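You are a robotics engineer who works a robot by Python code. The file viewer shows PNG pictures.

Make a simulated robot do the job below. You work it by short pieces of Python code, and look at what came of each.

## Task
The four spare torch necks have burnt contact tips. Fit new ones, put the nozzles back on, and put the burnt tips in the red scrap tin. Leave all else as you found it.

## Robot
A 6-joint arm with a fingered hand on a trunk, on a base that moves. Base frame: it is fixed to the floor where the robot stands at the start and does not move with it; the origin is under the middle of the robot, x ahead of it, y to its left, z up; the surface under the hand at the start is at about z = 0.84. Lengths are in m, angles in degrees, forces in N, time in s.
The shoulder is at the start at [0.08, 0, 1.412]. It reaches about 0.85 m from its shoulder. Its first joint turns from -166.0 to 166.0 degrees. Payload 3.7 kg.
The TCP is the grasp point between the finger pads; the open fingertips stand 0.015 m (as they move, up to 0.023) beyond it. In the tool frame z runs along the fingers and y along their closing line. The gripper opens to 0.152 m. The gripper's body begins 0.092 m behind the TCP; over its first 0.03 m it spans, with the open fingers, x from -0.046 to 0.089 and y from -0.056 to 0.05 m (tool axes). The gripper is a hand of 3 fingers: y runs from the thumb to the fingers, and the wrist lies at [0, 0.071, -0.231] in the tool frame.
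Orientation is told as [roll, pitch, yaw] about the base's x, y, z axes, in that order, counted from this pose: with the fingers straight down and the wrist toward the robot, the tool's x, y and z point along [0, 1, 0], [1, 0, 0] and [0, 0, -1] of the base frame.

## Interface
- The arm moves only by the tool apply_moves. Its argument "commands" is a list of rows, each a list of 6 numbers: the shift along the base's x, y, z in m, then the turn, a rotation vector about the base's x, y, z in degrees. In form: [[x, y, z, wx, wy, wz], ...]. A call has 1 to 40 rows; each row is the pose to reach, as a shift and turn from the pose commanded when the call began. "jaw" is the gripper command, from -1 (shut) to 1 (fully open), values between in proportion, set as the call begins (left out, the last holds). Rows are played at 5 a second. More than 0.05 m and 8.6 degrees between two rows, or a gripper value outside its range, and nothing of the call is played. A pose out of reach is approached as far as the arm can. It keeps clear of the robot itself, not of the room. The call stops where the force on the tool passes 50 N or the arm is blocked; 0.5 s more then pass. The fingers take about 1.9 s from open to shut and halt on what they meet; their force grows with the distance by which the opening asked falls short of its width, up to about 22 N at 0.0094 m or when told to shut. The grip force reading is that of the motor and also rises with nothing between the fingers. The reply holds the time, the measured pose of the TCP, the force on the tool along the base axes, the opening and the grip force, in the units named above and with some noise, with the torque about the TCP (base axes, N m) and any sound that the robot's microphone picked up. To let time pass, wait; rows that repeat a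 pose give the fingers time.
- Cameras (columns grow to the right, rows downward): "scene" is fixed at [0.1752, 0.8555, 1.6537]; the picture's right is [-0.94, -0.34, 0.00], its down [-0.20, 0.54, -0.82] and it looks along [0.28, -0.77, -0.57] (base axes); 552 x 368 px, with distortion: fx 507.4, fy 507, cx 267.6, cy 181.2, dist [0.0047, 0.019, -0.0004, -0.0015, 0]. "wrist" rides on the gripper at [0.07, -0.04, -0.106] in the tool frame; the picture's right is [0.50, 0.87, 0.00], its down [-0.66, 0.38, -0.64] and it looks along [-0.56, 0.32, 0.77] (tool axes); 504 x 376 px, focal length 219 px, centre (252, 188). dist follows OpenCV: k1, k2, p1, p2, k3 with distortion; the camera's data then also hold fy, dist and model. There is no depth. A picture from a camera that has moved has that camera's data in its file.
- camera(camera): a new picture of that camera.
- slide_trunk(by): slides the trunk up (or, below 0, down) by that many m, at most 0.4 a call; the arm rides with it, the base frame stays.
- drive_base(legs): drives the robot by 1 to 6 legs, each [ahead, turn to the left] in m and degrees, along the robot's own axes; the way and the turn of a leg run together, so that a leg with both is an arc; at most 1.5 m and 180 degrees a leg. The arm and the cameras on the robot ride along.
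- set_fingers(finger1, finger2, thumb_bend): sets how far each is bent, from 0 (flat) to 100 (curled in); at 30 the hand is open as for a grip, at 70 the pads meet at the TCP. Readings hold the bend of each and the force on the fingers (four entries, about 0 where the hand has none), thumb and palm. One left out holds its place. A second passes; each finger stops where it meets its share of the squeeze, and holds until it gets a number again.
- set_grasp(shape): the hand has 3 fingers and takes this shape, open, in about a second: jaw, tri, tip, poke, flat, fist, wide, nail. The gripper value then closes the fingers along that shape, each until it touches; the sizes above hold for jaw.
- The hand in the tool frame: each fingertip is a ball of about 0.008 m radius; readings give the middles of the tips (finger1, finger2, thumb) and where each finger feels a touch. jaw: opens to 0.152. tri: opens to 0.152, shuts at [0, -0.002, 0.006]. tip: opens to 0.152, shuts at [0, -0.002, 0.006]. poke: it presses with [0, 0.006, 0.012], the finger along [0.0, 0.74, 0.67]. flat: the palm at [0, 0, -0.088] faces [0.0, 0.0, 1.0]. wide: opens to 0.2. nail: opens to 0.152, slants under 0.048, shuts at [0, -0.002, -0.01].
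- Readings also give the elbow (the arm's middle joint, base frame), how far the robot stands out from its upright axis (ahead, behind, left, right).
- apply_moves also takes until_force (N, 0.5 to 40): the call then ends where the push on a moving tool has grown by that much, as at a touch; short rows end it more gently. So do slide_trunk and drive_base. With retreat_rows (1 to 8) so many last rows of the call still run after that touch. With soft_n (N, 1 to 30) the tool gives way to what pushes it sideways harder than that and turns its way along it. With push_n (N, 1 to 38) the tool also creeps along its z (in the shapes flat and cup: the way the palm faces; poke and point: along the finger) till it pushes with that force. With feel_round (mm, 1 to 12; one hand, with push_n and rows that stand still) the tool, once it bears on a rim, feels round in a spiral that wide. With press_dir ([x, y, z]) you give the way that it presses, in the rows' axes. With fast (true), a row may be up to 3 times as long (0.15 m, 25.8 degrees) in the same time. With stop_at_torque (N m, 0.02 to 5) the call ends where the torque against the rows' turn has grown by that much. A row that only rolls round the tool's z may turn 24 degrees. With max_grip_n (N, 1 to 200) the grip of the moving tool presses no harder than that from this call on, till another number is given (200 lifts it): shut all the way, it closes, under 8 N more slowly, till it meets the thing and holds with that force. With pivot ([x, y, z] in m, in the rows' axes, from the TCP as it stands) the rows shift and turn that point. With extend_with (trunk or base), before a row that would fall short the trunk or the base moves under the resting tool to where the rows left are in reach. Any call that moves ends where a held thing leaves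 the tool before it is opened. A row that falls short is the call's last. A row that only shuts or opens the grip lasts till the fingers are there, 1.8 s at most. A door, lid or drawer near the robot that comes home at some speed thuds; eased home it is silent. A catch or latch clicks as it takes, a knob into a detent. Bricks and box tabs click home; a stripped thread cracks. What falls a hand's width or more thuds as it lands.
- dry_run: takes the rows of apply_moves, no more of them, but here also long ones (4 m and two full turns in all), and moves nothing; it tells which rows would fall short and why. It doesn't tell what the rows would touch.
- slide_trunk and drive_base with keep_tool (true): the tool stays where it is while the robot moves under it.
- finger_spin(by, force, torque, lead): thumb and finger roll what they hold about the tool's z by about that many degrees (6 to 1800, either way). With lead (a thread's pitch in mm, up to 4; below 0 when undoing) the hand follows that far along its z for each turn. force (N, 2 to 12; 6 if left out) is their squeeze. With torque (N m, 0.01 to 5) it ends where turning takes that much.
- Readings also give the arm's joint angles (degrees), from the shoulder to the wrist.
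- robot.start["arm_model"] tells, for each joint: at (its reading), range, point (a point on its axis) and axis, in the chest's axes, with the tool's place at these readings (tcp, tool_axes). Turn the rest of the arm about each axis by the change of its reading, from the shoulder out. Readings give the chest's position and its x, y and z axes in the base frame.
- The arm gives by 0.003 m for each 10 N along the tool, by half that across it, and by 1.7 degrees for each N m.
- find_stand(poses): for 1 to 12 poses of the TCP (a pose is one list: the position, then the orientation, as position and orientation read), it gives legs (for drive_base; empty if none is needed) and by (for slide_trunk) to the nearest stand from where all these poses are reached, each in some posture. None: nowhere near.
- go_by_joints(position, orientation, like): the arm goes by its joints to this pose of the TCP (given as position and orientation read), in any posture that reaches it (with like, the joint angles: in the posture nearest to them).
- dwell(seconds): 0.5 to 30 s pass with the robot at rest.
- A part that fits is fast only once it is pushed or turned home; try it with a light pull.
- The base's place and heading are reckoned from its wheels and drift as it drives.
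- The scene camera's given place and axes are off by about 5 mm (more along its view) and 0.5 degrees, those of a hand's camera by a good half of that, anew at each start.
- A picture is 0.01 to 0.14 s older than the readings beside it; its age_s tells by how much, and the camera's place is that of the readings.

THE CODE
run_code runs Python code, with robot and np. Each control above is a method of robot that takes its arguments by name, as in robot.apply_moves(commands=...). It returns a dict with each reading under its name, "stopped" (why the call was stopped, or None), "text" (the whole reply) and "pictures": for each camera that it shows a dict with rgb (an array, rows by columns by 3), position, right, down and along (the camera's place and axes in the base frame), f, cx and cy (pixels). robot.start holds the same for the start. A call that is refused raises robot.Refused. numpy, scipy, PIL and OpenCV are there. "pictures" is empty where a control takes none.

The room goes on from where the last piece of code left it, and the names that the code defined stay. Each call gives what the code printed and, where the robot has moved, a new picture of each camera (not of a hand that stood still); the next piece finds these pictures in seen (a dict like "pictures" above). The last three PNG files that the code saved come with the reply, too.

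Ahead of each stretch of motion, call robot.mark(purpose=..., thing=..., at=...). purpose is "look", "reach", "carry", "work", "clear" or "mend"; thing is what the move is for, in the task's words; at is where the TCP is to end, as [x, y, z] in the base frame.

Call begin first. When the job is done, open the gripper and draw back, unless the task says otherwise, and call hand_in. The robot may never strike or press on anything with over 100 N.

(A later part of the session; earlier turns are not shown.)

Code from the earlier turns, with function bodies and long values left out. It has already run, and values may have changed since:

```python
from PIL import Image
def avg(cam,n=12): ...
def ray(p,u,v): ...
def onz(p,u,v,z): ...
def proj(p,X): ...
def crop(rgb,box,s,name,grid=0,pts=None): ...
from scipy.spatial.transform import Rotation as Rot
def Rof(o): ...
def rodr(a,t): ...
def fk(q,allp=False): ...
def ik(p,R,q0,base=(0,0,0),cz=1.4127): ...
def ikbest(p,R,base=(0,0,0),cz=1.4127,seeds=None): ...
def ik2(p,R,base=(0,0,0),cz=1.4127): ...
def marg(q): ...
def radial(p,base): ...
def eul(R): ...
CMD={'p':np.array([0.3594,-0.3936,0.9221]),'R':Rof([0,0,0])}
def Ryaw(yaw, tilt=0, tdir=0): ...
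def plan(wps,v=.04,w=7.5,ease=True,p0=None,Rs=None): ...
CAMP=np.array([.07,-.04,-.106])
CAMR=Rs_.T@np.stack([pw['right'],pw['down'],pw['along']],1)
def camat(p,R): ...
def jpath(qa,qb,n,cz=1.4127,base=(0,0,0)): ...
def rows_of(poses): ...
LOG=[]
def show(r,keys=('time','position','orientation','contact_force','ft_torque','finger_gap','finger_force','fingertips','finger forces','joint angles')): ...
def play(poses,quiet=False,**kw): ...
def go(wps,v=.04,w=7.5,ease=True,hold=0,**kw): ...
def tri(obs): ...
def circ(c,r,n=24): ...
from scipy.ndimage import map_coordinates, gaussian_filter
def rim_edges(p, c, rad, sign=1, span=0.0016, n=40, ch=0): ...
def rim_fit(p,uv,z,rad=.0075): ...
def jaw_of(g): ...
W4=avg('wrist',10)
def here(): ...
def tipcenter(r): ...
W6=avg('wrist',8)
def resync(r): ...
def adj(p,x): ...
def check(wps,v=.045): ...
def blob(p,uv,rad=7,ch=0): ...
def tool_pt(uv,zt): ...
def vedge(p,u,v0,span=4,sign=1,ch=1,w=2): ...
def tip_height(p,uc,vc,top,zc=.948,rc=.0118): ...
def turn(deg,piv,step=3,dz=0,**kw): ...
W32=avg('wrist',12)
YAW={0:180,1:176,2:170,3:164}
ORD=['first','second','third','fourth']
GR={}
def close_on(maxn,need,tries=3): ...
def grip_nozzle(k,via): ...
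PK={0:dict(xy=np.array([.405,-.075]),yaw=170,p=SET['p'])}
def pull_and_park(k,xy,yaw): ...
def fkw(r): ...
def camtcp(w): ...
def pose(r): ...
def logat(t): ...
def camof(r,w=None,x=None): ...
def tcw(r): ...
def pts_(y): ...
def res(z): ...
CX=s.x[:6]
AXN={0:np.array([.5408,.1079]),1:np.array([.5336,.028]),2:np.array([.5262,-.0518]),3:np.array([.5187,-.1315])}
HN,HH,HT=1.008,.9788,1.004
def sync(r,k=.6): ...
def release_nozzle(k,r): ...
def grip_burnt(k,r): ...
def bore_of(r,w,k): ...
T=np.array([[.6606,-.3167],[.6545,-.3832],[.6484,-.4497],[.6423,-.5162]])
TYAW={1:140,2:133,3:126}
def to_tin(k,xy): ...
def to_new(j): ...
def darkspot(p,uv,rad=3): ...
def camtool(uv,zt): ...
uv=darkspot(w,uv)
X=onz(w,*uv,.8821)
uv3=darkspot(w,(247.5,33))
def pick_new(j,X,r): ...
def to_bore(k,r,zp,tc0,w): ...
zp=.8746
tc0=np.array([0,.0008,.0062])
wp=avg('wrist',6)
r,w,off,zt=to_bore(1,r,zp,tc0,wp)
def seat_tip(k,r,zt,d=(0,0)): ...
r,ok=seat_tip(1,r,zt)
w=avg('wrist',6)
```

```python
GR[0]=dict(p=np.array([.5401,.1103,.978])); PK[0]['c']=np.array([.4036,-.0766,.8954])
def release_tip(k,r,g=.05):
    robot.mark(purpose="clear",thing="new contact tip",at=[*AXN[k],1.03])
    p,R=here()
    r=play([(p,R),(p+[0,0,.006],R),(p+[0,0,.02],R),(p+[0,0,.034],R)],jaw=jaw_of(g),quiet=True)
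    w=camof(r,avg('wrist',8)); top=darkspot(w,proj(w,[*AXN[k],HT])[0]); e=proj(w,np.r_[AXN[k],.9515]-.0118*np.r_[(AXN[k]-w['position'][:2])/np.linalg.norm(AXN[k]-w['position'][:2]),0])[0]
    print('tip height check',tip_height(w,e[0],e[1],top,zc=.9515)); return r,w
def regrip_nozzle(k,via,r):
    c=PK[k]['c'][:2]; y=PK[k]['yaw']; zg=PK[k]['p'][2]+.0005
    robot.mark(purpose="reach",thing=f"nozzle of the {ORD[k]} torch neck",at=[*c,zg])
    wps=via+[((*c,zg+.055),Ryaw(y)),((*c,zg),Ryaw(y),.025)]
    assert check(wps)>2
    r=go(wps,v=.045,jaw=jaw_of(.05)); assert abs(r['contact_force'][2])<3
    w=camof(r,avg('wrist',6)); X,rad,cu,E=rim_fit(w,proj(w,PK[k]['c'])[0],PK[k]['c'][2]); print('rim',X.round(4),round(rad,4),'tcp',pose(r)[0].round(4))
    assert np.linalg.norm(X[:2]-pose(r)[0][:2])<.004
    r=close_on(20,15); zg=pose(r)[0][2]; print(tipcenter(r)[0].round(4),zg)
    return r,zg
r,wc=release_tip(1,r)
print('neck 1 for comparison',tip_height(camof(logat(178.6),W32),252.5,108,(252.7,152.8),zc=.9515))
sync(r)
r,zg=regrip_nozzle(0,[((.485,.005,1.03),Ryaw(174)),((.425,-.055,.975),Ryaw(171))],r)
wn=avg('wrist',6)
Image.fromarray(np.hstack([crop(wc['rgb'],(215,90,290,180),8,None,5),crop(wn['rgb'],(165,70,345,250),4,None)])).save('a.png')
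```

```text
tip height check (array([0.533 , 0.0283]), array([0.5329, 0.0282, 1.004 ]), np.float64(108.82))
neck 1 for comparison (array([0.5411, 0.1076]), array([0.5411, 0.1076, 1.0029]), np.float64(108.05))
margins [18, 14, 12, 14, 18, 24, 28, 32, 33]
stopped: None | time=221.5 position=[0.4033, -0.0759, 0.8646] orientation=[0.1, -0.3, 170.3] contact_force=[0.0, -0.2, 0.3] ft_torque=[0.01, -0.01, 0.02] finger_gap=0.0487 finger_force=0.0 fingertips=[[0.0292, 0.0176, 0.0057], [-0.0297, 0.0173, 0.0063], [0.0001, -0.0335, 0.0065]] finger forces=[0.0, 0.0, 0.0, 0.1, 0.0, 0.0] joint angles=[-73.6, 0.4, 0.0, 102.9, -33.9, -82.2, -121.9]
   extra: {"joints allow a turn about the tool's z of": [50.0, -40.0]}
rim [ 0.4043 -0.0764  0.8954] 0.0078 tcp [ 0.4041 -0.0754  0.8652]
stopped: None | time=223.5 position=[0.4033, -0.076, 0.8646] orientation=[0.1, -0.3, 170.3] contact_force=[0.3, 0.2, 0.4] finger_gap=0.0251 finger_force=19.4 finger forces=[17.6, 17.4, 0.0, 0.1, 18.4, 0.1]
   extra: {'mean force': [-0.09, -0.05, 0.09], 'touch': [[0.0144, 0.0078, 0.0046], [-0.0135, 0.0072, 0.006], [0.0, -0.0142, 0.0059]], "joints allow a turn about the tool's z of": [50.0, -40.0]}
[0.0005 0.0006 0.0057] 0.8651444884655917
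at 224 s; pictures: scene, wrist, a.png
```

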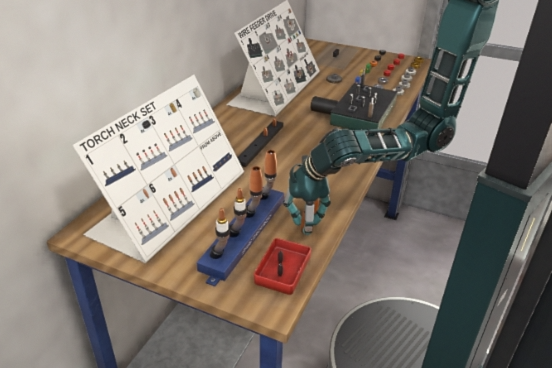

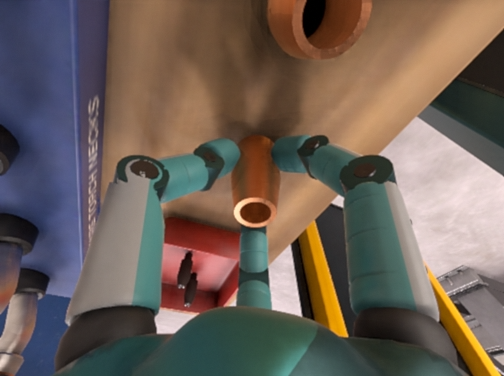

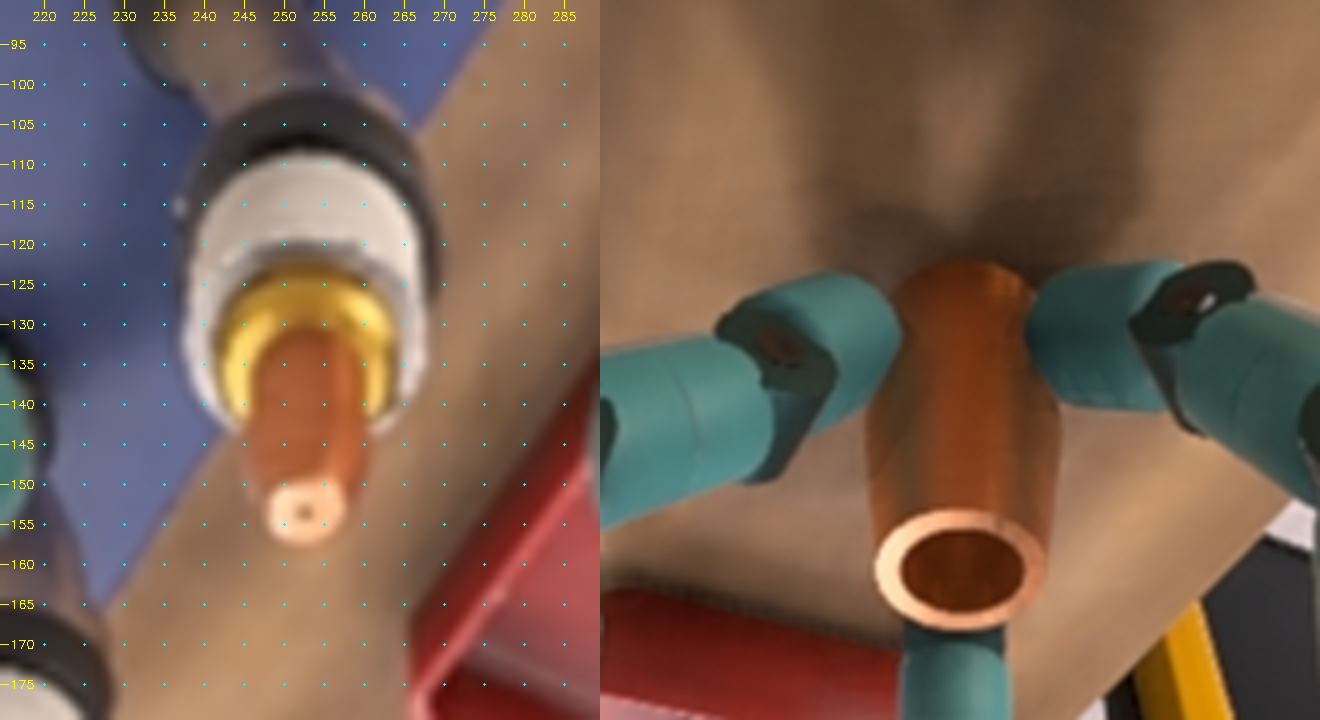

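```python
def nozzle_over(k,r,zg):
    zs=GR[k]['p'][2]+zg-PK[k]['p'][2]           # TCP height with the nozzle home
    tc=tipcenter(r)[0]; w=camof(r,avg('wrist',4)); X,rad,cu,E=rim_fit(w,proj(w,PK[k]['c'])[0],PK[k]['c'][2]); ct=camtool(cu,zs-HN)
    off=np.r_[((tc+ct)/2)[:2],0]; print('in hand',tc.round(4),ct.round(4),'home z',round(zs,4))
    robot.mark(purpose="carry",thing=f"nozzle of the {ORD[k]} torch neck",at=[*AXN[k],zs])
    R1=Ryaw(YAW[k]); a=(np.r_[AXN[k],0]-R1@off)[:2]; p=CMD['p']; y0=PK[k]['yaw']
    wps=[((p[0],p[1],p[2]+.04),Ryaw(y0),.035),((p[0]+.025,p[1]*.72+a[1]*.28,1.0),Ryaw(y0*.7+YAW[k]*.3)),((a[0]-.035,p[1]*.1+a[1]*.9,1.053),R1),((*a,1.046),R1,.025),((*a,zs+.029),R1,.02)]
    assert check(wps)>2
    r=go(wps,v=.045,hold=1); w=camof(r,avg('wrist',8)); print('tcp',pose(r)[0].round(4),'aim',a.round(4))
    return r,w,zs,off
AXN[0]=np.array([.5409,.1078])
r,w,zs,off=nozzle_over(0,r,zg)
p,R=pose(r)
crop(w['rgb'],(220,100,290,170),12,'a.png',5,np.vstack([proj(w,circ([*AXN[0],.9515],.0118,16))]))
```

```text
in hand [0.0005 0.0006 0.0057] [ 0.      0.0009 -0.0303] home z 0.9777
margins [31, 26, 20, 14, 12, 12, 14, 18, 23, 27, 29, 32, 33]
stopped: None | time=226.5 position=[0.5421, 0.1085, 1.0058] orientation=[0.2, -0.1, -179.7] contact_force=[-0.4, -0.6, -0.1] ft_torque=[0.0, -0.01, 0.04] finger_gap=0.0245 finger_force=19.9 fingertips=[[0.0178, 0.0097, 0.0052], [-0.0167, 0.0098, 0.0057], [-0.0001, -0.0189, 0.0063]] finger forces=[17.4, 17.3, 0.0, 0.0, 18.3, 0.0] joint angles=[-74.3, 43.4, 0.0, 64.9, -30.1, -81.6, -132.3]
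   extra: {'touch': [[0.013, 0.0075, 0.0047], [-0.0131, 0.0073, 0.0059], [-0.0001, -0.0149, 0.0055]], "joints allow a turn about the tool's z of": [50.0, -30.0]}
tcp [0.5423 0.1087 1.0057] aim [0.5417 0.1081]
at 226 s; pictures: scene, wrist, a.png
```

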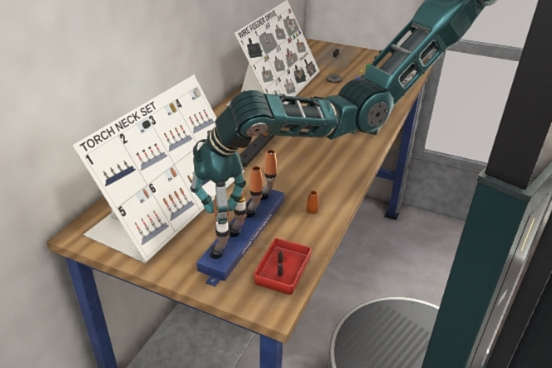

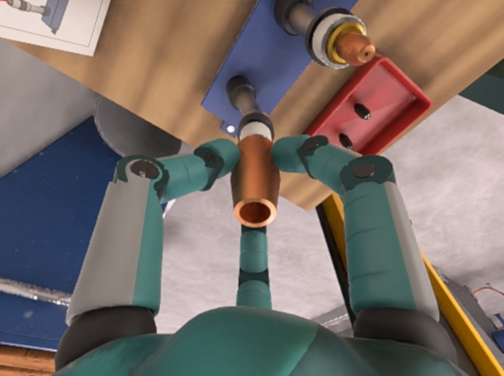

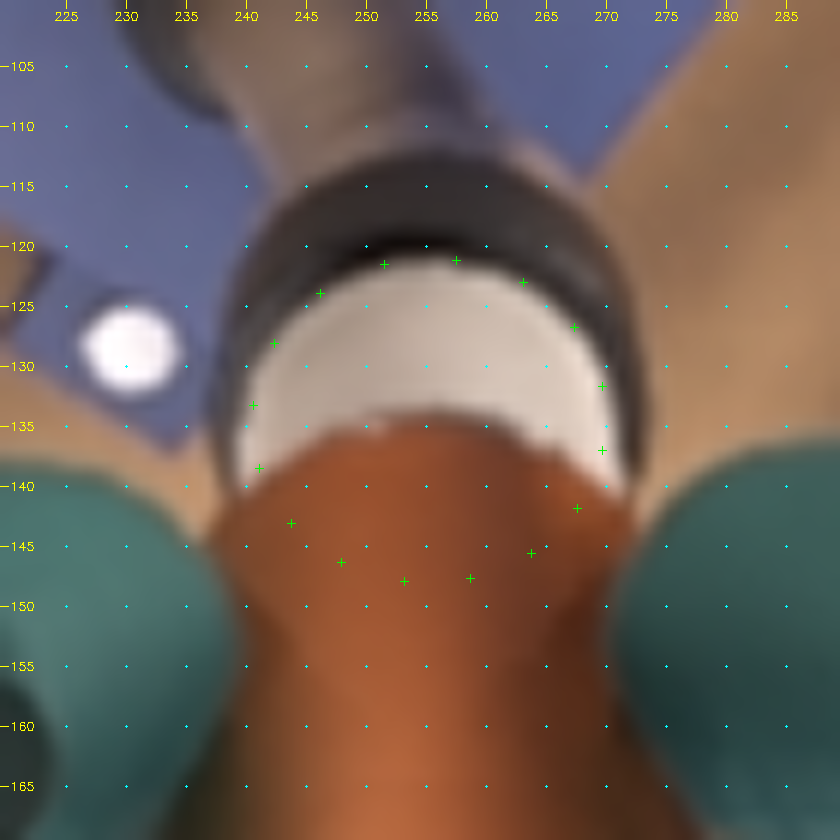

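```python
robot.mark(purpose="work",thing="nozzle of the first torch neck",at=[*AXN[0],zs])
p,R=here(); z0=pose(r)[0][2]; d=np.array([-.0004,-.0004,0])
r=play([(p+d-[0,0,z],R) for z in np.arange(.004,z0-zs+.004,.004)],until_force=5); print(pose(r)[0].round(4),zs)
w=avg('wrist',6)
Image.fromarray(np.hstack([crop(x['rgb'],(215,105,295,230),7,None,5) for x in (W6,w)])).save('a.png')
```

```text
stopped: stopped in row 7: the force on the tool changed by as much as was asked; the commanded pose now lies on the row's line, as far along as the tool got | time=228.6 position=[0.5413, 0.108, 0.9827] orientation=[0.1, -0.1, -179.7] contact_force=[0.1, -0.2, -0.4] ft_torque=[-0.01, 0.03, -0.05] finger_gap=0.0252 finger_force=19.9 fingertips=[[0.0178, 0.0097, 0.0052], [-0.0167, 0.0098, 0.0057], [-0.0001, -0.0189, 0.0063]] finger forces=[17.7, 18.2, 0.0, 0.0, 19.1, 0.1] joint angles=[-74.3, 42.5, 0.0, 61.7, -30.5, -78.0, -130.2]
   extra: {'touch': [[0.013, 0.0077, 0.005], [-0.0139, 0.0074, 0.0065], [-0.0002, -0.0136, 0.0057]], "joints allow a turn about the tool's z of": [40.0, -30.0], 'stopped in row 7': "the force on the tool changed by as much as was asked; the commanded pose now lies on the row's line, as far along as the tool got"}
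[0.5418 0.1082 0.9829] 0.9777444884655917
at 229 s; pictures: scene, wrist, a.png
```

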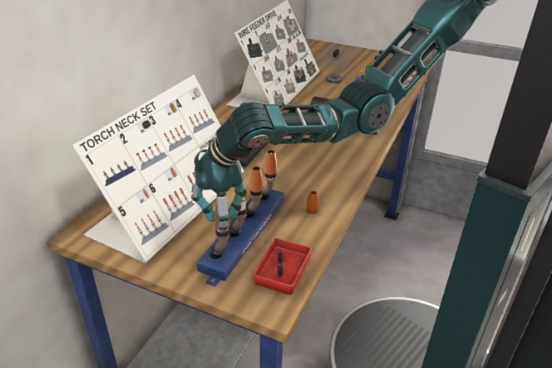

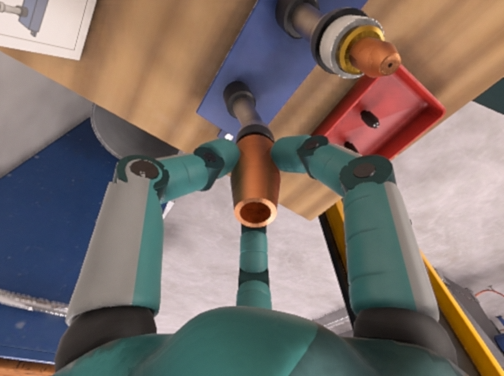

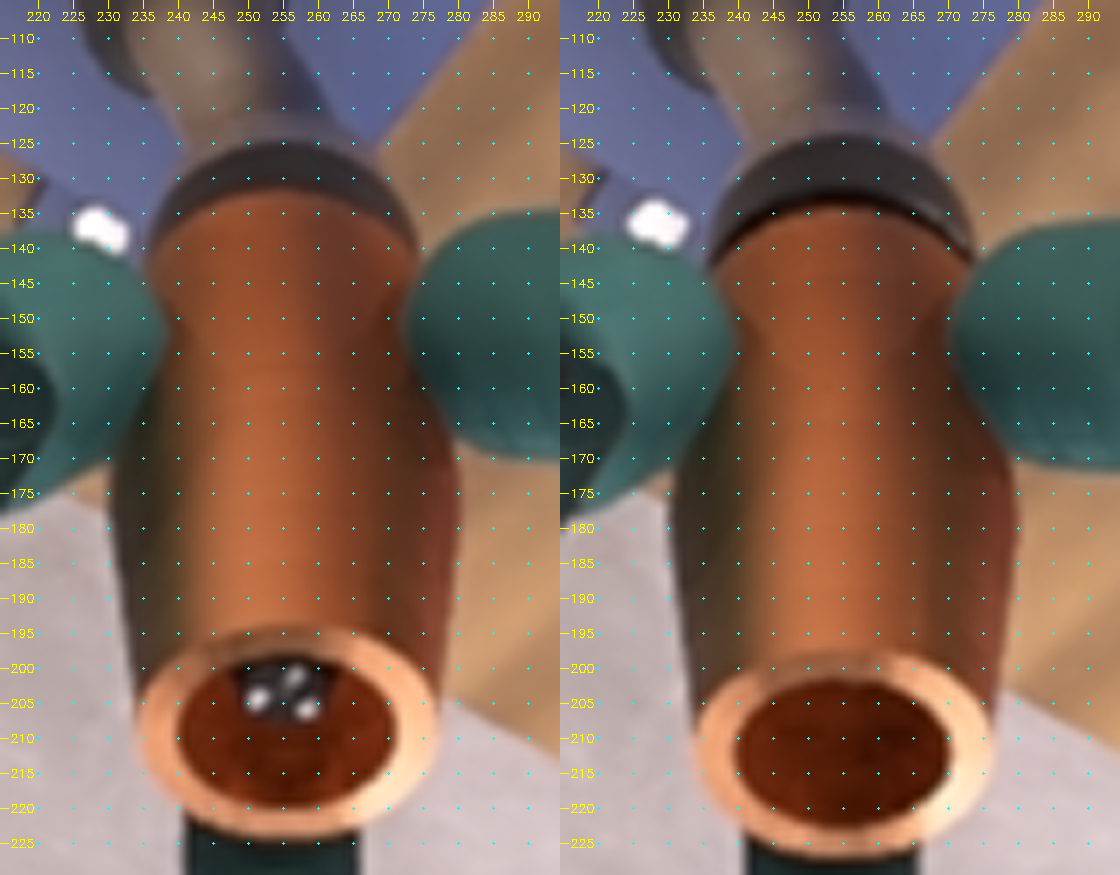

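```python
p,R=here()
r=play([(p-[0,0,z],R) for z in np.arange(.002,.0161,.002)],until_force=22); print(pose(r)[0].round(4),zs)
w=avg('wrist',6)
Image.fromarray(np.hstack([crop(x['rgb'],(215,105,295,230),7,None,5) for x in (W6,w)])).save('a.png')
```

```text
stopped: None | time=230.4 position=[0.5429, 0.108, 0.9761] orientation=[-0.1, 0.3, -179.6] contact_force=[-0.1, -2.3, 11.6] ft_torque=[-0.01, 0.0, 0.0] finger_gap=0.0255 finger_force=20.1 fingertips=[[0.0182, 0.0109, 0.0045], [-0.0173, 0.0101, 0.006], [-0.0001, -0.0189, 0.0063]] finger forces=[19.8, 20.1, 0.0, 0.0, 20.9, 0.0] joint angles=[-74.3, 42.4, 0.0, 60.1, -30.8, -76.2, -129.1]
   extra: {'touch': [[0.0138, 0.0078, 0.0044], [-0.0134, 0.0078, 0.0049], [0.0004, -0.0144, 0.006]], "joints allow a turn about the tool's z of": [40.0, -30.0], 'heard': 'snap'}
[0.5433 0.1091 0.9755] 0.9777444884655917
at 230 s; pictures: scene, wrist, a.png
```

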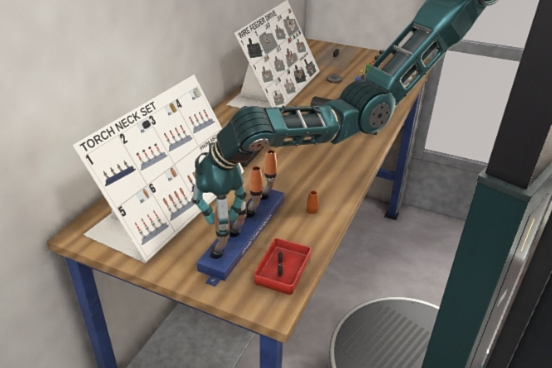

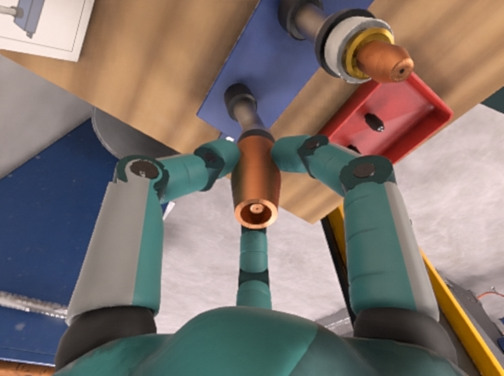

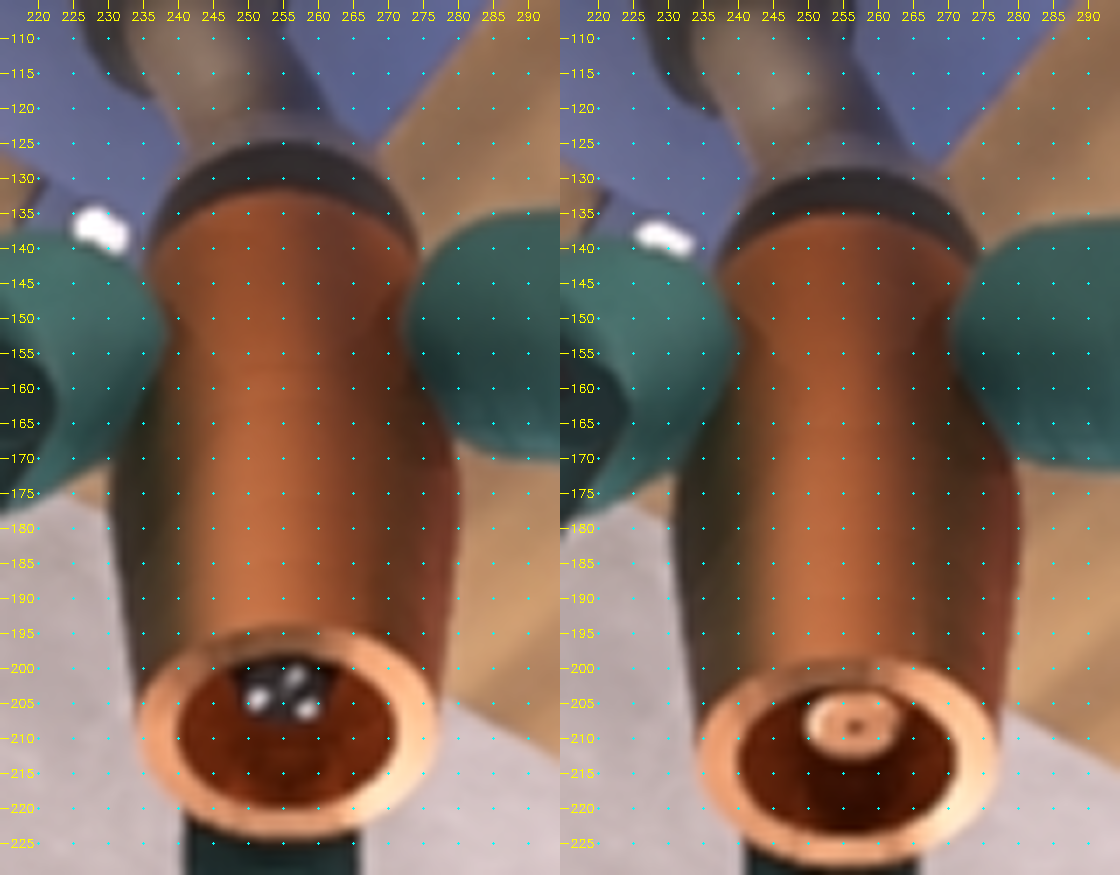

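```python
def leave_nozzle(k,r):
    robot.mark(purpose="clear",thing=f"nozzle of the {ORD[k]} torch neck",at=[*AXN[k],1.035])
    p,R=here(); z=pose(r)[0][2]; q=np.r_[p[:2],z]
    r=play([(q,R)]*3+[(q+[0,0,dz],R) for dz in (.008,.03,.056)],jaw=jaw_of(.05),quiet=True); show(r,('time','position','contact_force','finger_gap'))
    w=camof(r,avg('wrist',8)); return r,w
r,wl=leave_nozzle(0,r); LEFT={0:wl}
print('rim',rim_fit(wl,proj(wl,[*AXN[0],HN])[0],HN)[:2])
sync(r)
def grip_nozzle(k,via):
    robot.mark(purpose="reach",thing=f"nozzle of the {ORD[k]} torch neck",at=[*AXN[k],.978])
    wps=via+[((*AXN[k],1.03),Ryaw(YAW[k])),((*AXN[k],.978),Ryaw(YAW[k]),.025)]
    assert check(wps)>3
    r=go(wps,v=.045,jaw=jaw_of(.05))
    w=camof(r,avg('wrist',6)); c,rad,cu,E=rim_fit(w,proj(w,[*AXN[k],HN])[0],HN); print('rim',c.round(4),rad)
    assert np.linalg.norm(c[:2]-r['position'][:2])<.005 and abs(r['contact_force'][2])<3
    r=close_on(20,15); print('fingers',tcw(r).round(4))
    GR[k]=dict(p=pose(r)[0],tc=tcw(r),rim=c,w=avg('wrist',6)); return r
r=grip_nozzle(2,[((.537,.06,1.042),Ryaw(177)),((.529,-.025,1.042),Ryaw(171))])
Image.fromarray(np.hstack([crop(x['rgb'],(205,80,305,200),6,None) for x in (W4,wl)])).save('a.png')
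```

```text
stopped: None | time=232.1 position=[0.5408, 0.1063, 1.0355] contact_force=[1.5, 0.0, 0.9] finger_gap=0.0501
   extra: {"joints allow a turn about the tool's z of": [60.0, -30.0]}
rim (array([0.54155356, 0.10744735, 1.008     ]), np.float64(0.007789568943475836))
margins [26, 22, 18, 15, 16, 19, 22, 24]
stopped: None | time=234.1 position=[0.5279, -0.0514, 0.9778] orientation=[-0.2, 0.0, 170.3] contact_force=[0.2, -0.5, 0.7] ft_torque=[0.0, 0.02, -0.03] finger_gap=0.0503 finger_force=0.0 fingertips=[[0.0282, 0.0159, 0.0057], [-0.029, 0.0171, 0.0066], [-0.0005, -0.035, 0.0054]] finger forces=[0.0, 0.0, 0.1, 0.1, 0.1, 0.0] joint angles=[-62.5, 22.0, 0.0, 98.0, -28.8, -90.8, -139.4]
   extra: {"joints allow a turn about the tool's z of": [50.0, -30.0]}
rim [ 0.5256 -0.0519  1.008 ] 0.007766885887317671
stopped: None | time=237.4 position=[0.5277, -0.0509, 0.9777] orientation=[-0.2, 0.1, 170.2] contact_force=[0.5, 0.8, 0.0] finger_gap=0.0257 finger_force=13.6 finger forces=[13.4, 13.5, 0.0, 0.0, 10.6, 0.0]
   extra: {'mean force': [-0.37, 0.42, -0.03], 'touch': [[0.0155, 0.0087, 0.0058], [-0.0113, 0.008, 0.0054], [0.0004, -0.0137, 0.0052]], "joints allow a turn about the tool's z of": [50.0, -30.0]}
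fingers [ 0.5255 -0.0526  0.972 ]
at 237 s; pictures: scene, wrist, a.png
```

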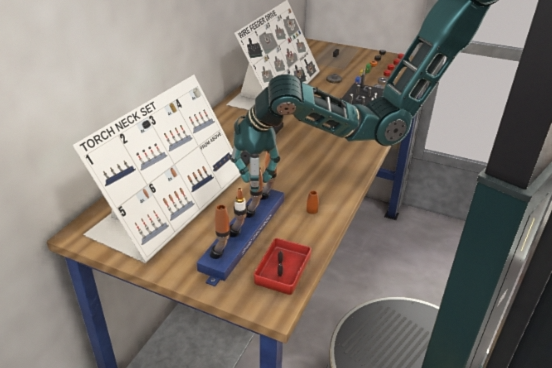

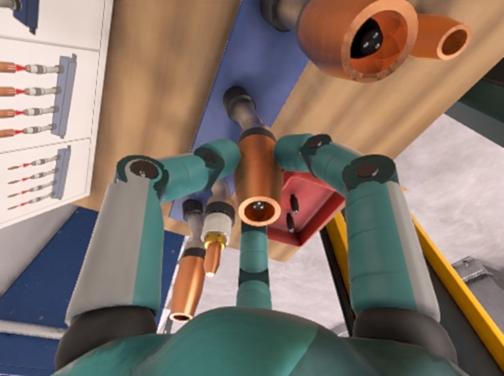

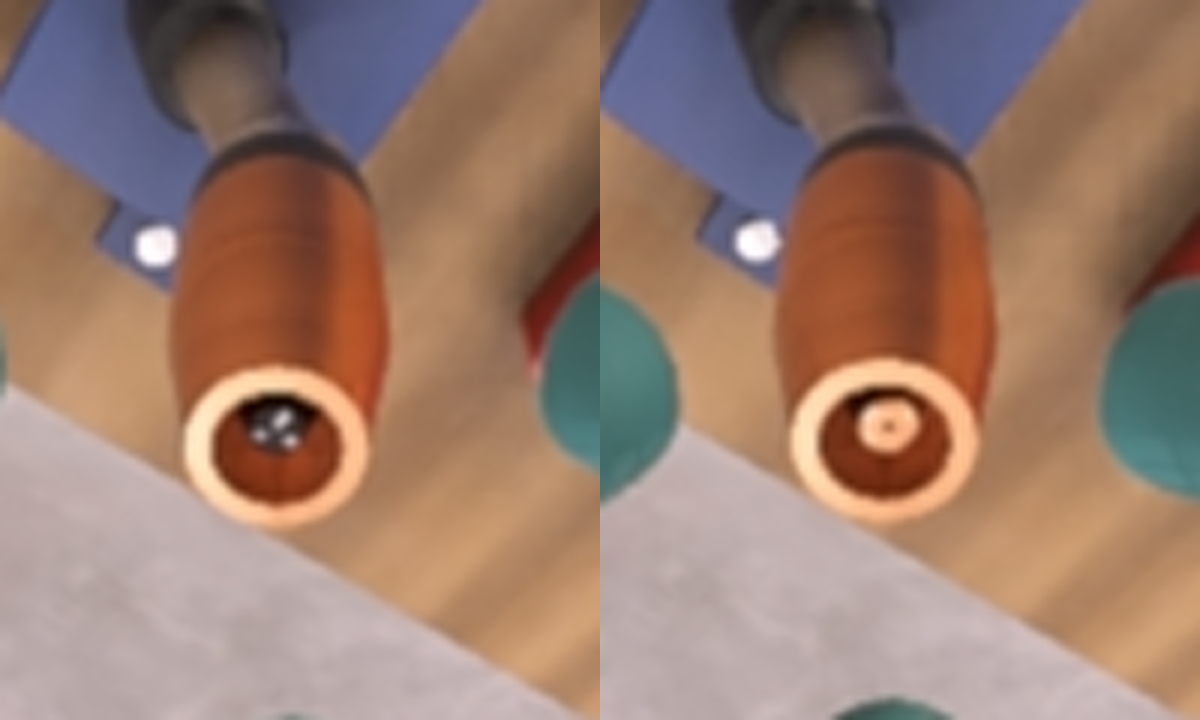

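```python
def pull_and_park(k,xy,yaw):
    robot.mark(purpose="work",thing=f"nozzle of the {ORD[k]} torch neck",at=[*AXN[k],1.045])
    p,R=here()
    r=play([(p+[0,0,z],R) for z in (.002,.005,.009,.015,.025,.04,.055,.068)])
    assert r['stopped'] is None and r['finger_force']>8 and r['finger_gap']>.02
    GR[k]['off']=w=camof(r,avg('wrist',6))
    cu=rim_fit(camof(r,GR[k]['w']),(253,211),HN+.068)[2]; cu2=rim_fit(w,cu,HN+.068)[2]; print('slip px',(cu2-cu).round(1))
    robot.mark(purpose="carry",thing=f"nozzle of the {ORD[k]} torch neck",at=[*xy,.865])
    p=CMD['p']; zs=GR[k]['p'][2]-.978+.8654
    wps=[((p[0]*.45+xy[0]*.55,p[1]*.6+xy[1]*.4,1.015),Ryaw(YAW[k]*.6+yaw*.4)),((xy[0]+.004,xy[1]*.93+p[1]*.07,.94),Ryaw(yaw)),((*xy,zs+.009),Ryaw(yaw),.03)]
    assert check(wps)>2
    r=go(wps,v=.045)
    p,R=here()
    r=play([(p-[0,0,.003*i],R) for i in range(1,7)],until_force=2.5)
    assert r['stopped'] is not None and abs(r['position'][2]-zs)<.004
    PK[k]=dict(xy=np.array(xy),yaw=yaw,p=pose(r)[0],tc=tcw(r)); print(PK[k])
    return r
AXN[2]=np.array([.5257,-.0521]); AXN[3]=np.array([.5181,-.1319])
r=pull_and_park(2,(.405,-.075),170)
crop(GR[2]['off']['rgb'],(190,60,320,240),4,'a.png',10)
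```

```text
stopped: None | time=239.5 position=[0.5276, -0.0498, 1.0451] orientation=[-0.1, 0.1, 170.3] contact_force=[0.2, -0.7, -1.6] ft_torque=[0.01, -0.04, -0.05] finger_gap=0.0249 finger_force=20.0 fingertips=[[0.0199, 0.0112, 0.006], [-0.0168, 0.0098, 0.0063], [0.0002, -0.0179, 0.0049]] finger forces=[18.3, 18.6, 0.1, 0.0, 16.3, 0.1] joint angles=[-62.6, 27.5, 0.0, 105.3, -29.6, -101.9, -145.6]
   extra: {'touch': [[0.0148, 0.0083, 0.0062], [-0.012, 0.0078, 0.0062], [0.0002, -0.0138, 0.0049]], "joints allow a turn about the tool's z of": [30.0, -30.0], 'heard': 'pop'}
slip px [5.1 0.2]
margins [12, 11, 12, 16, 21, 26, 30, 31]
stopped: None | time=241.6 position=[0.407, -0.0738, 0.8741] orientation=[0.1, 0.0, 170.2] contact_force=[0.2, 0.2, -1.3] ft_torque=[0.0, -0.01, -0.03] finger_gap=0.0253 finger_force=20.1 fingertips=[[0.0192, 0.0105, 0.0059], [-0.0168, 0.0098, 0.0063], [0.0002, -0.0179, 0.0049]] finger forces=[18.3, 18.9, 0.0, 0.0, 16.6, 0.0] joint angles=[-73.8, 0.9, 0.0, 103.9, -34.1, -83.4, -122.6]
   extra: {'touch': [[0.0149, 0.0091, 0.0062], [-0.0125, 0.0085, 0.0056], [-0.0012, -0.0135, 0.005]], "joints allow a turn about the tool's z of": [50.0, -40.0]}
stopped: stopped in row 5: the force on the tool changed by as much as was asked; the commanded pose now lies on the row's line, as far along as the tool got | time=243.0 position=[0.4069, -0.0746, 0.8659] orientation=[0.0, 0.0, 170.2] contact_force=[0.1, -0.6, 0.8] ft_torque=[-0.02, -0.01, 0.02] finger_gap=0.0254 finger_force=20.4 fingertips=[[0.0192, 0.0105, 0.0059], [-0.0168, 0.0098, 0.0063], [0.0002, -0.0179, 0.0049]] finger forces=[18.9, 20.1, 0.0, 0.0, 17.9, 0.1] joint angles=[-73.7, 0.7, 0.0, 102.6, -34.1, -82.1, -121.8]
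   extra: {'touch': [[0.0155, 0.0079, 0.0061], [-0.0117, 0.0082, 0.0056], [-0.0009, -0.0126, 0.0046]], "joints allow a turn about the tool's z of": [50.0, -40.0], 'stopped in row 5': "the force on the tool changed by as much as was asked; the commanded pose now lies on the row's line, as far along as the tool got"}
{'xy': array([ 0.405, -0.075]), 'yaw': 170, 'p': array([ 0.40644442, -0.07384044,  0.8659471 ]), 'tc': array([ 0.40435924, -0.07486206,  0.8602479 ])}
at 243 s; pictures: scene, wrist, a.png
```

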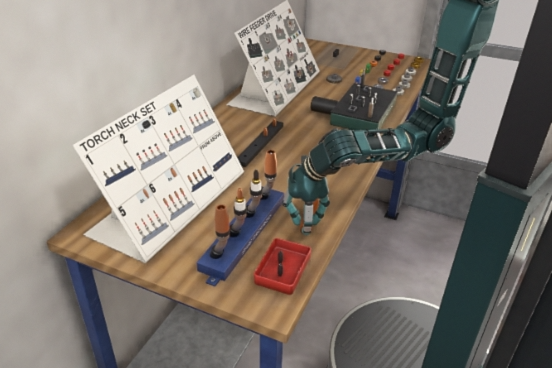

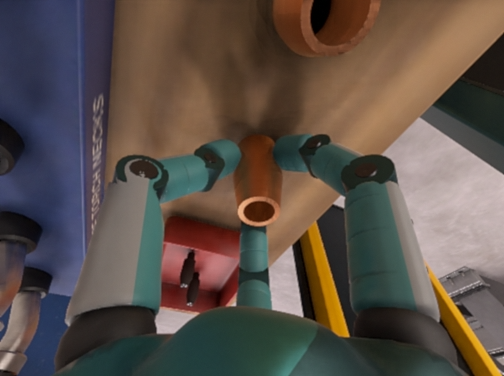

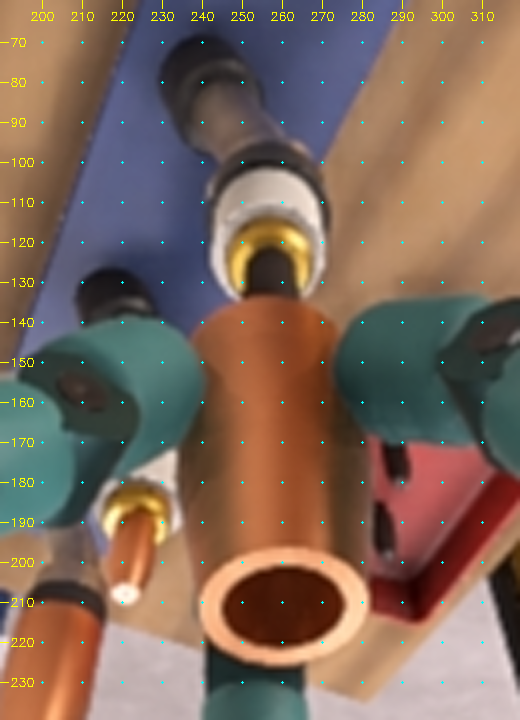

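```python
r=release_nozzle(2,r)
PK[1]['p']=pose(logat(189.6))[0]; GR[1]['p']=pose(logat(182.8))[0]; print(PK[1]['p'],GR[1]['p'],PK[1]['c'])
sync(r)
r,zg=regrip_nozzle(1,[((.407,-.10,.93),Ryaw(169)),((.411,-.14,.93),Ryaw(167))],r)
AXN[1]=np.array([.5333,.028])
r,w,zs,off=nozzle_over(1,r,zg)
crop(w['rgb'],(220,100,290,170),12,'a.png',5,np.vstack([proj(w,circ([*AXN[1],.9515],.0118,16))]))
```

```text
stopped: None | time=245.1 position=[0.4061, -0.0733, 0.9129] orientation=[0.0, 0.0, 170.2] contact_force=[0.4, 0.2, -1.1] ft_torque=[0.01, 0.01, 0.0] finger_gap=0.0479 finger_force=0.0 fingertips=[[0.0282, 0.0163, 0.006], [-0.029, 0.0164, 0.0058], [0.0002, -0.0321, 0.006]] finger forces=[0.1, 0.0, 0.0, 0.0, 0.0, 0.0] joint angles=[-73.8, 2.0, 0.0, 111.5, -33.8, -90.6, -127.4]
   extra: {"joints allow a turn about the tool's z of": [40.0, -40.0]}
parked [ 0.4043 -0.0748  0.8962] 0.00771287991035186
[ 0.40986073 -0.15552651  0.86435217] [0.53119767 0.0288054  0.97652993] [ 0.41231352 -0.15679668  0.8961    ]
margins [23, 23, 25, 28, 31, 34, 36]
stopped: None | time=247.0 position=[0.4129, -0.1586, 0.8642] orientation=[0.0, 0.0, 166.0] contact_force=[0.8, -0.2, 0.2] ft_torque=[-0.02, 0.02, 0.0] finger_gap=0.0492 finger_force=0.1 fingertips=[[0.0288, 0.0173, 0.0058], [-0.0289, 0.0175, 0.0062], [0.0009, -0.033, 0.0059]] finger forces=[0.1, 0.0, 0.1, 0.0, 0.1, 0.1] joint angles=[-60.7, -7.7, 0.0, 111.0, -30.9, -77.4, -129.0]
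   extra: {"joints allow a turn about the tool's z of": [60.0, -30.0]}
rim [ 0.4123 -0.157   0.8961] 0.0078 tcp [ 0.4129 -0.1584  0.8641]
stopped: None | time=248.9 position=[0.413, -0.159, 0.8643] orientation=[0.0, 0.0, 166.0] contact_force=[-0.7, -0.8, 0.4] finger_gap=0.0262 finger_force=19.9 finger forces=[16.0, 17.8, 0.0, 0.1, 17.2, 0.0]
   extra: {'mean force': [-0.09, -0.04, 0.05], 'touch': [[0.0096, 0.0071, 0.0053], [-0.0166, 0.0085, 0.0063], [-0.0023, -0.014, 0.0048]], "joints allow a turn about the tool's z of": [60.0, -30.0]}
[-0.0036  0.0008  0.0056] 0.8638454368866719
in hand [-0.0036  0.0008  0.0056] [-0.0049  0.001  -0.032 ] home z 0.976
margins [34, 29, 23, 15, 11, 9, 9, 12, 16, 19, 21, 23, 25]
stopped: None | time=252.2 position=[0.5335, 0.0222, 1.0058] orientation=[0.2, 0.0, 175.7] contact_force=[-0.8, -0.6, 0.2] ft_torque=[0.02, -0.02, -0.02] finger_gap=0.0256 finger_force=19.6 fingertips=[[0.0147, 0.0092, 0.0053], [-0.02, 0.0125, 0.0064], [-0.0008, -0.0191, 0.0052]] finger forces=[15.8, 18.5, 0.0, 0.0, 16.9, 0.1] joint angles=[-68.8, 31.5, 0.0, 87.7, -29.3, -90.6, -138.5]
   extra: {'touch': [[0.0098, 0.0072, 0.0055], [-0.0156, 0.008, 0.0049], [-0.0024, -0.0135, 0.0053]], "joints allow a turn about the tool's z of": [50.0, -30.0]}
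tcp [0.5332 0.0229 1.0053] aim [0.5339 0.0237]
at 252 s; pictures: scene, wrist, a.png
```

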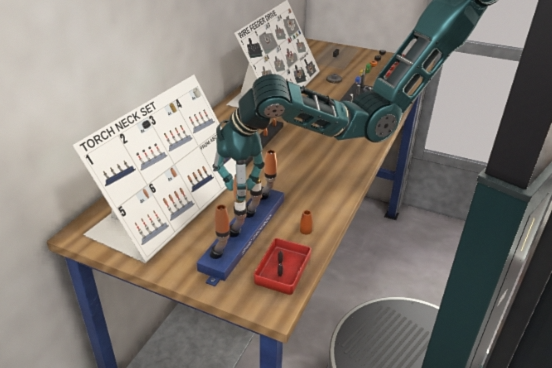

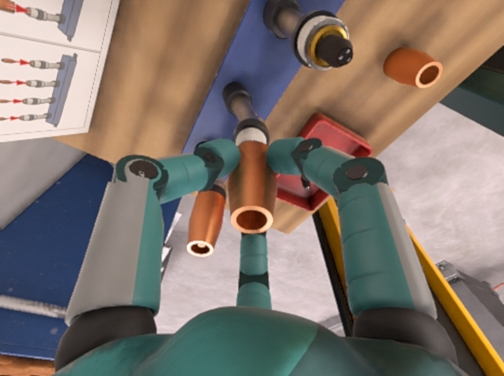

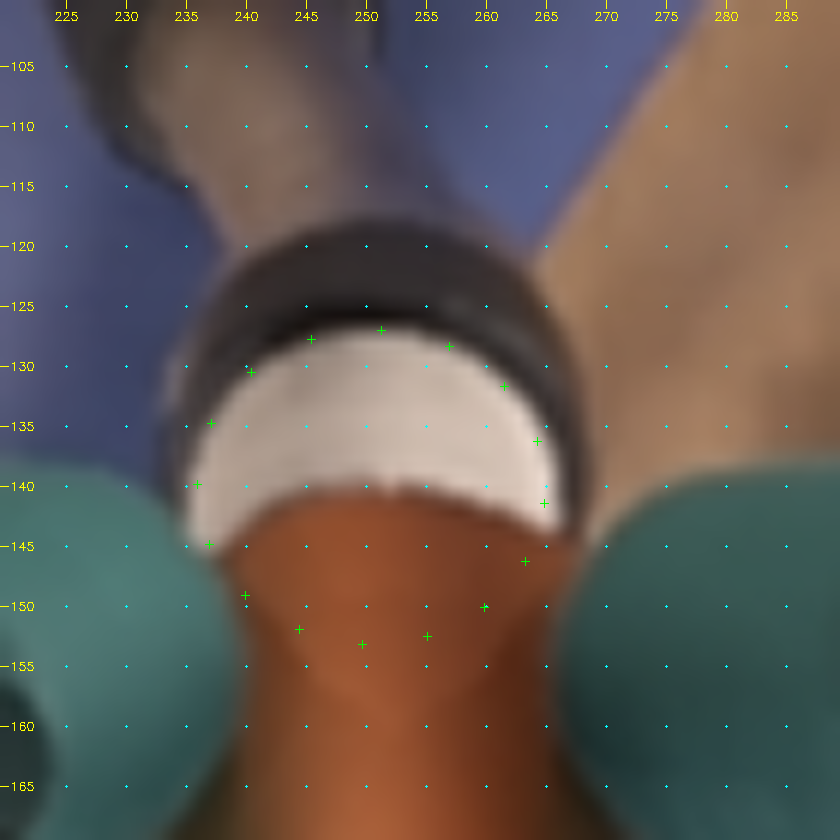

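```python
def press_nozzle(k,r,zs,d=(0,0)):
    robot.mark(purpose="work",thing=f"nozzle of the {ORD[k]} torch neck",at=[*AXN[k],zs])
    p,R=here(); z0=pose(r)[0][2]; d=np.r_[d,0]; n=z0-zs-.008
    r=play([(p+d-[0,0,z],R) for z in np.linspace(.002,n,6)],until_force=6)
    if r['stopped'] is not None and pose(r)[0][2]>zs+.009: print('CAUGHT'); return r,False
    p,R=here(); n=pose(r)[0][2]-zs+.010
    r=play([(p-[0,0,z],R) for z in np.linspace(.003,n,7)],until_force=22); print(pose(r)[0].round(4),round(zs,4),r.get('heard'))
    return r,r.get('heard')=='snap'
r,ok=press_nozzle(1,r,zs,(.001,.0007)); print(ok)
w=avg('wrist',6)
Image.fromarray(np.hstack([crop(x['rgb'],(215,105,295,240),6,None,5) for x in (GR[1]['w'],w)])).save('a.png')
```

```text
stopped: stopped in row 6: the force on the tool changed by as much as was asked; the commanded pose now lies on the row's line, as far along as the tool got | time=253.9 position=[0.5355, 0.0243, 0.9949] orientation=[0.2, 0.0, 175.7] contact_force=[0.4, 0.0, 1.1] ft_torque=[0.01, 0.01, 0.0] finger_gap=0.0266 finger_force=20.0 fingertips=[[0.0147, 0.0092, 0.0053], [-0.0198, 0.012, 0.0049], [-0.0008, -0.0191, 0.0052]] finger forces=[16.2, 20.2, 0.1, 0.1, 17.7, 0.0] joint angles=[-68.6, 31.2, 0.0, 85.8, -29.2, -88.6, -137.6]
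   extra: {'touch': [[0.0105, 0.0077, 0.0049], [-0.0166, 0.0087, 0.0051], [-0.0019, -0.0142, 0.0055]], "joints allow a turn about the tool's z of": [60.0, -30.0], 'stopped in row 6': "the force on the tool changed by as much as was asked; the commanded pose now lies on the row's line, as far along as the tool got"}
CAUGHT
False
at 254 s; pictures: scene, wrist, a.png
```

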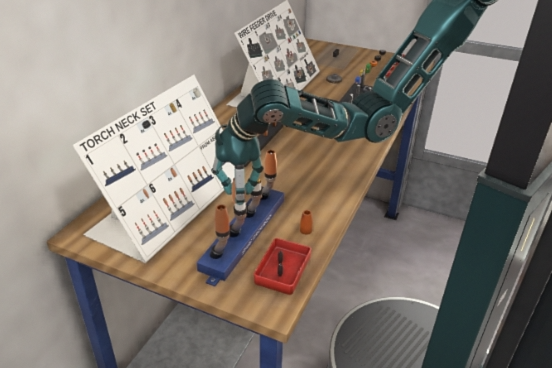

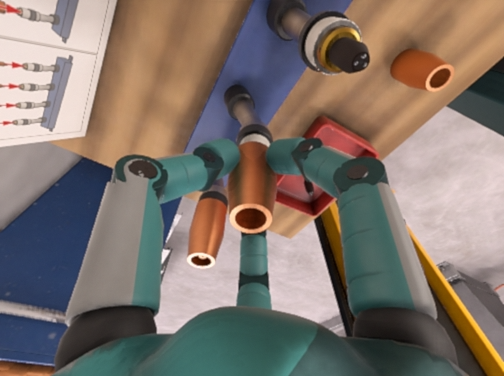

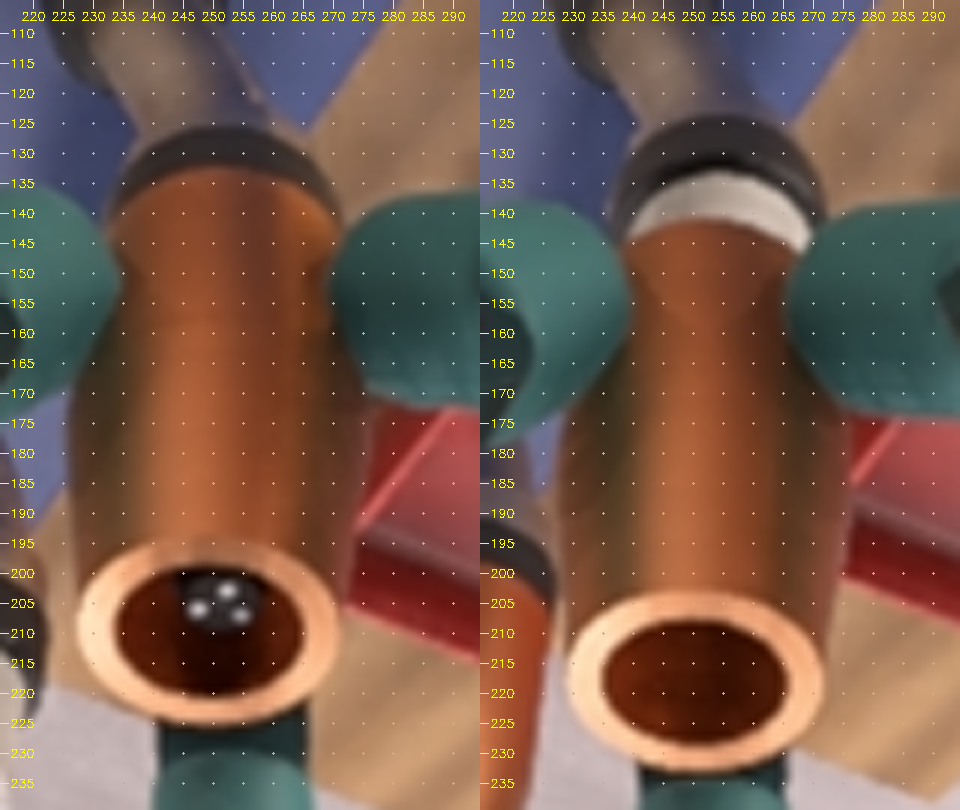

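```python
crop(w['rgb'],(230,118,280,158),18,'a.png',5)
robot.mark(purpose="mend",thing="nozzle of the second torch neck",at=[.5342,.0232,.984])
p,R=here(); d=np.array([-.0008,-.0012,0]); z0=pose(r)[0][2]
r=play([(p+d*.6+[0,0,.0015],R),(p+d+[0,0,.001],R)]+[(p+d-[0,0,z],R) for z in (.001,.003,.006,.009,.011)],until_force=6); print(pose(r)[0].round(4))
if pose(r)[0][2]<zs+.013:
    robot.mark(purpose="work",thing="nozzle of the second torch neck",at=[*AXN[1],zs])
    p,R=here(); n=pose(r)[0][2]-zs+.010
    r=play([(p-[0,0,z],R) for z in np.linspace(.003,n,7)],until_force=22); print(pose(r)[0].round(4),round(zs,4),r.get('heard'))
w=avg('wrist',6)
Image.fromarray(np.hstack([crop(x['rgb'],(215,105,295,240),6,None,5) for x in (GR[1]['w'],w)])).save('b.png')
```

```text
stopped: None | time=255.8 position=[0.5334, 0.0248, 0.984] orientation=[0.1, 0.1, 175.7] contact_force=[0.3, 1.3, 1.9] ft_torque=[0.03, 0.02, 0.01] finger_gap=0.0264 finger_force=20.5 fingertips=[[0.0147, 0.0092, 0.0053], [-0.0198, 0.012, 0.0049], [-0.0008, -0.0191, 0.0052]] finger forces=[14.1, 21.2, 0.1, 0.1, 18.1, 0.0] joint angles=[-68.8, 30.3, 0.0, 84.8, -29.3, -86.9, -136.5]
   extra: {'touch': [[0.0094, 0.0066, 0.0048], [-0.016, 0.008, 0.0047], [-0.0017, -0.0142, 0.0046]], "joints allow a turn about the tool's z of": [60.0, -30.0]}
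[0.5336 0.0243 0.9834]
stopped: None | time=257.7 position=[0.5345, 0.024, 0.9738] orientation=[-0.4, 0.5, 175.9] contact_force=[-0.6, 2.2, 15.0] ft_torque=[0.07, 0.0, 0.01] finger_gap=0.0273 finger_force=20.2 fingertips=[[0.0147, 0.0092, 0.0053], [-0.0198, 0.012, 0.0049], [-0.0008, -0.0191, 0.0052]] finger forces=[16.0, 23.4, 0.0, 0.1, 19.9, 0.0] joint angles=[-68.7, 29.7, 0.0, 83.3, -29.4, -84.6, -135.3]
   extra: {'touch': [[0.0103, 0.0073, 0.0044], [-0.0174, 0.0081, 0.005], [-0.0015, -0.0142, 0.0049]], "joints allow a turn about the tool's z of": [70.0, -30.0], 'heard': 'snap'}
[0.5353 0.0244 0.9727] 0.976 snap
at 258 s; pictures: scene, wrist, a.png, b.png
```

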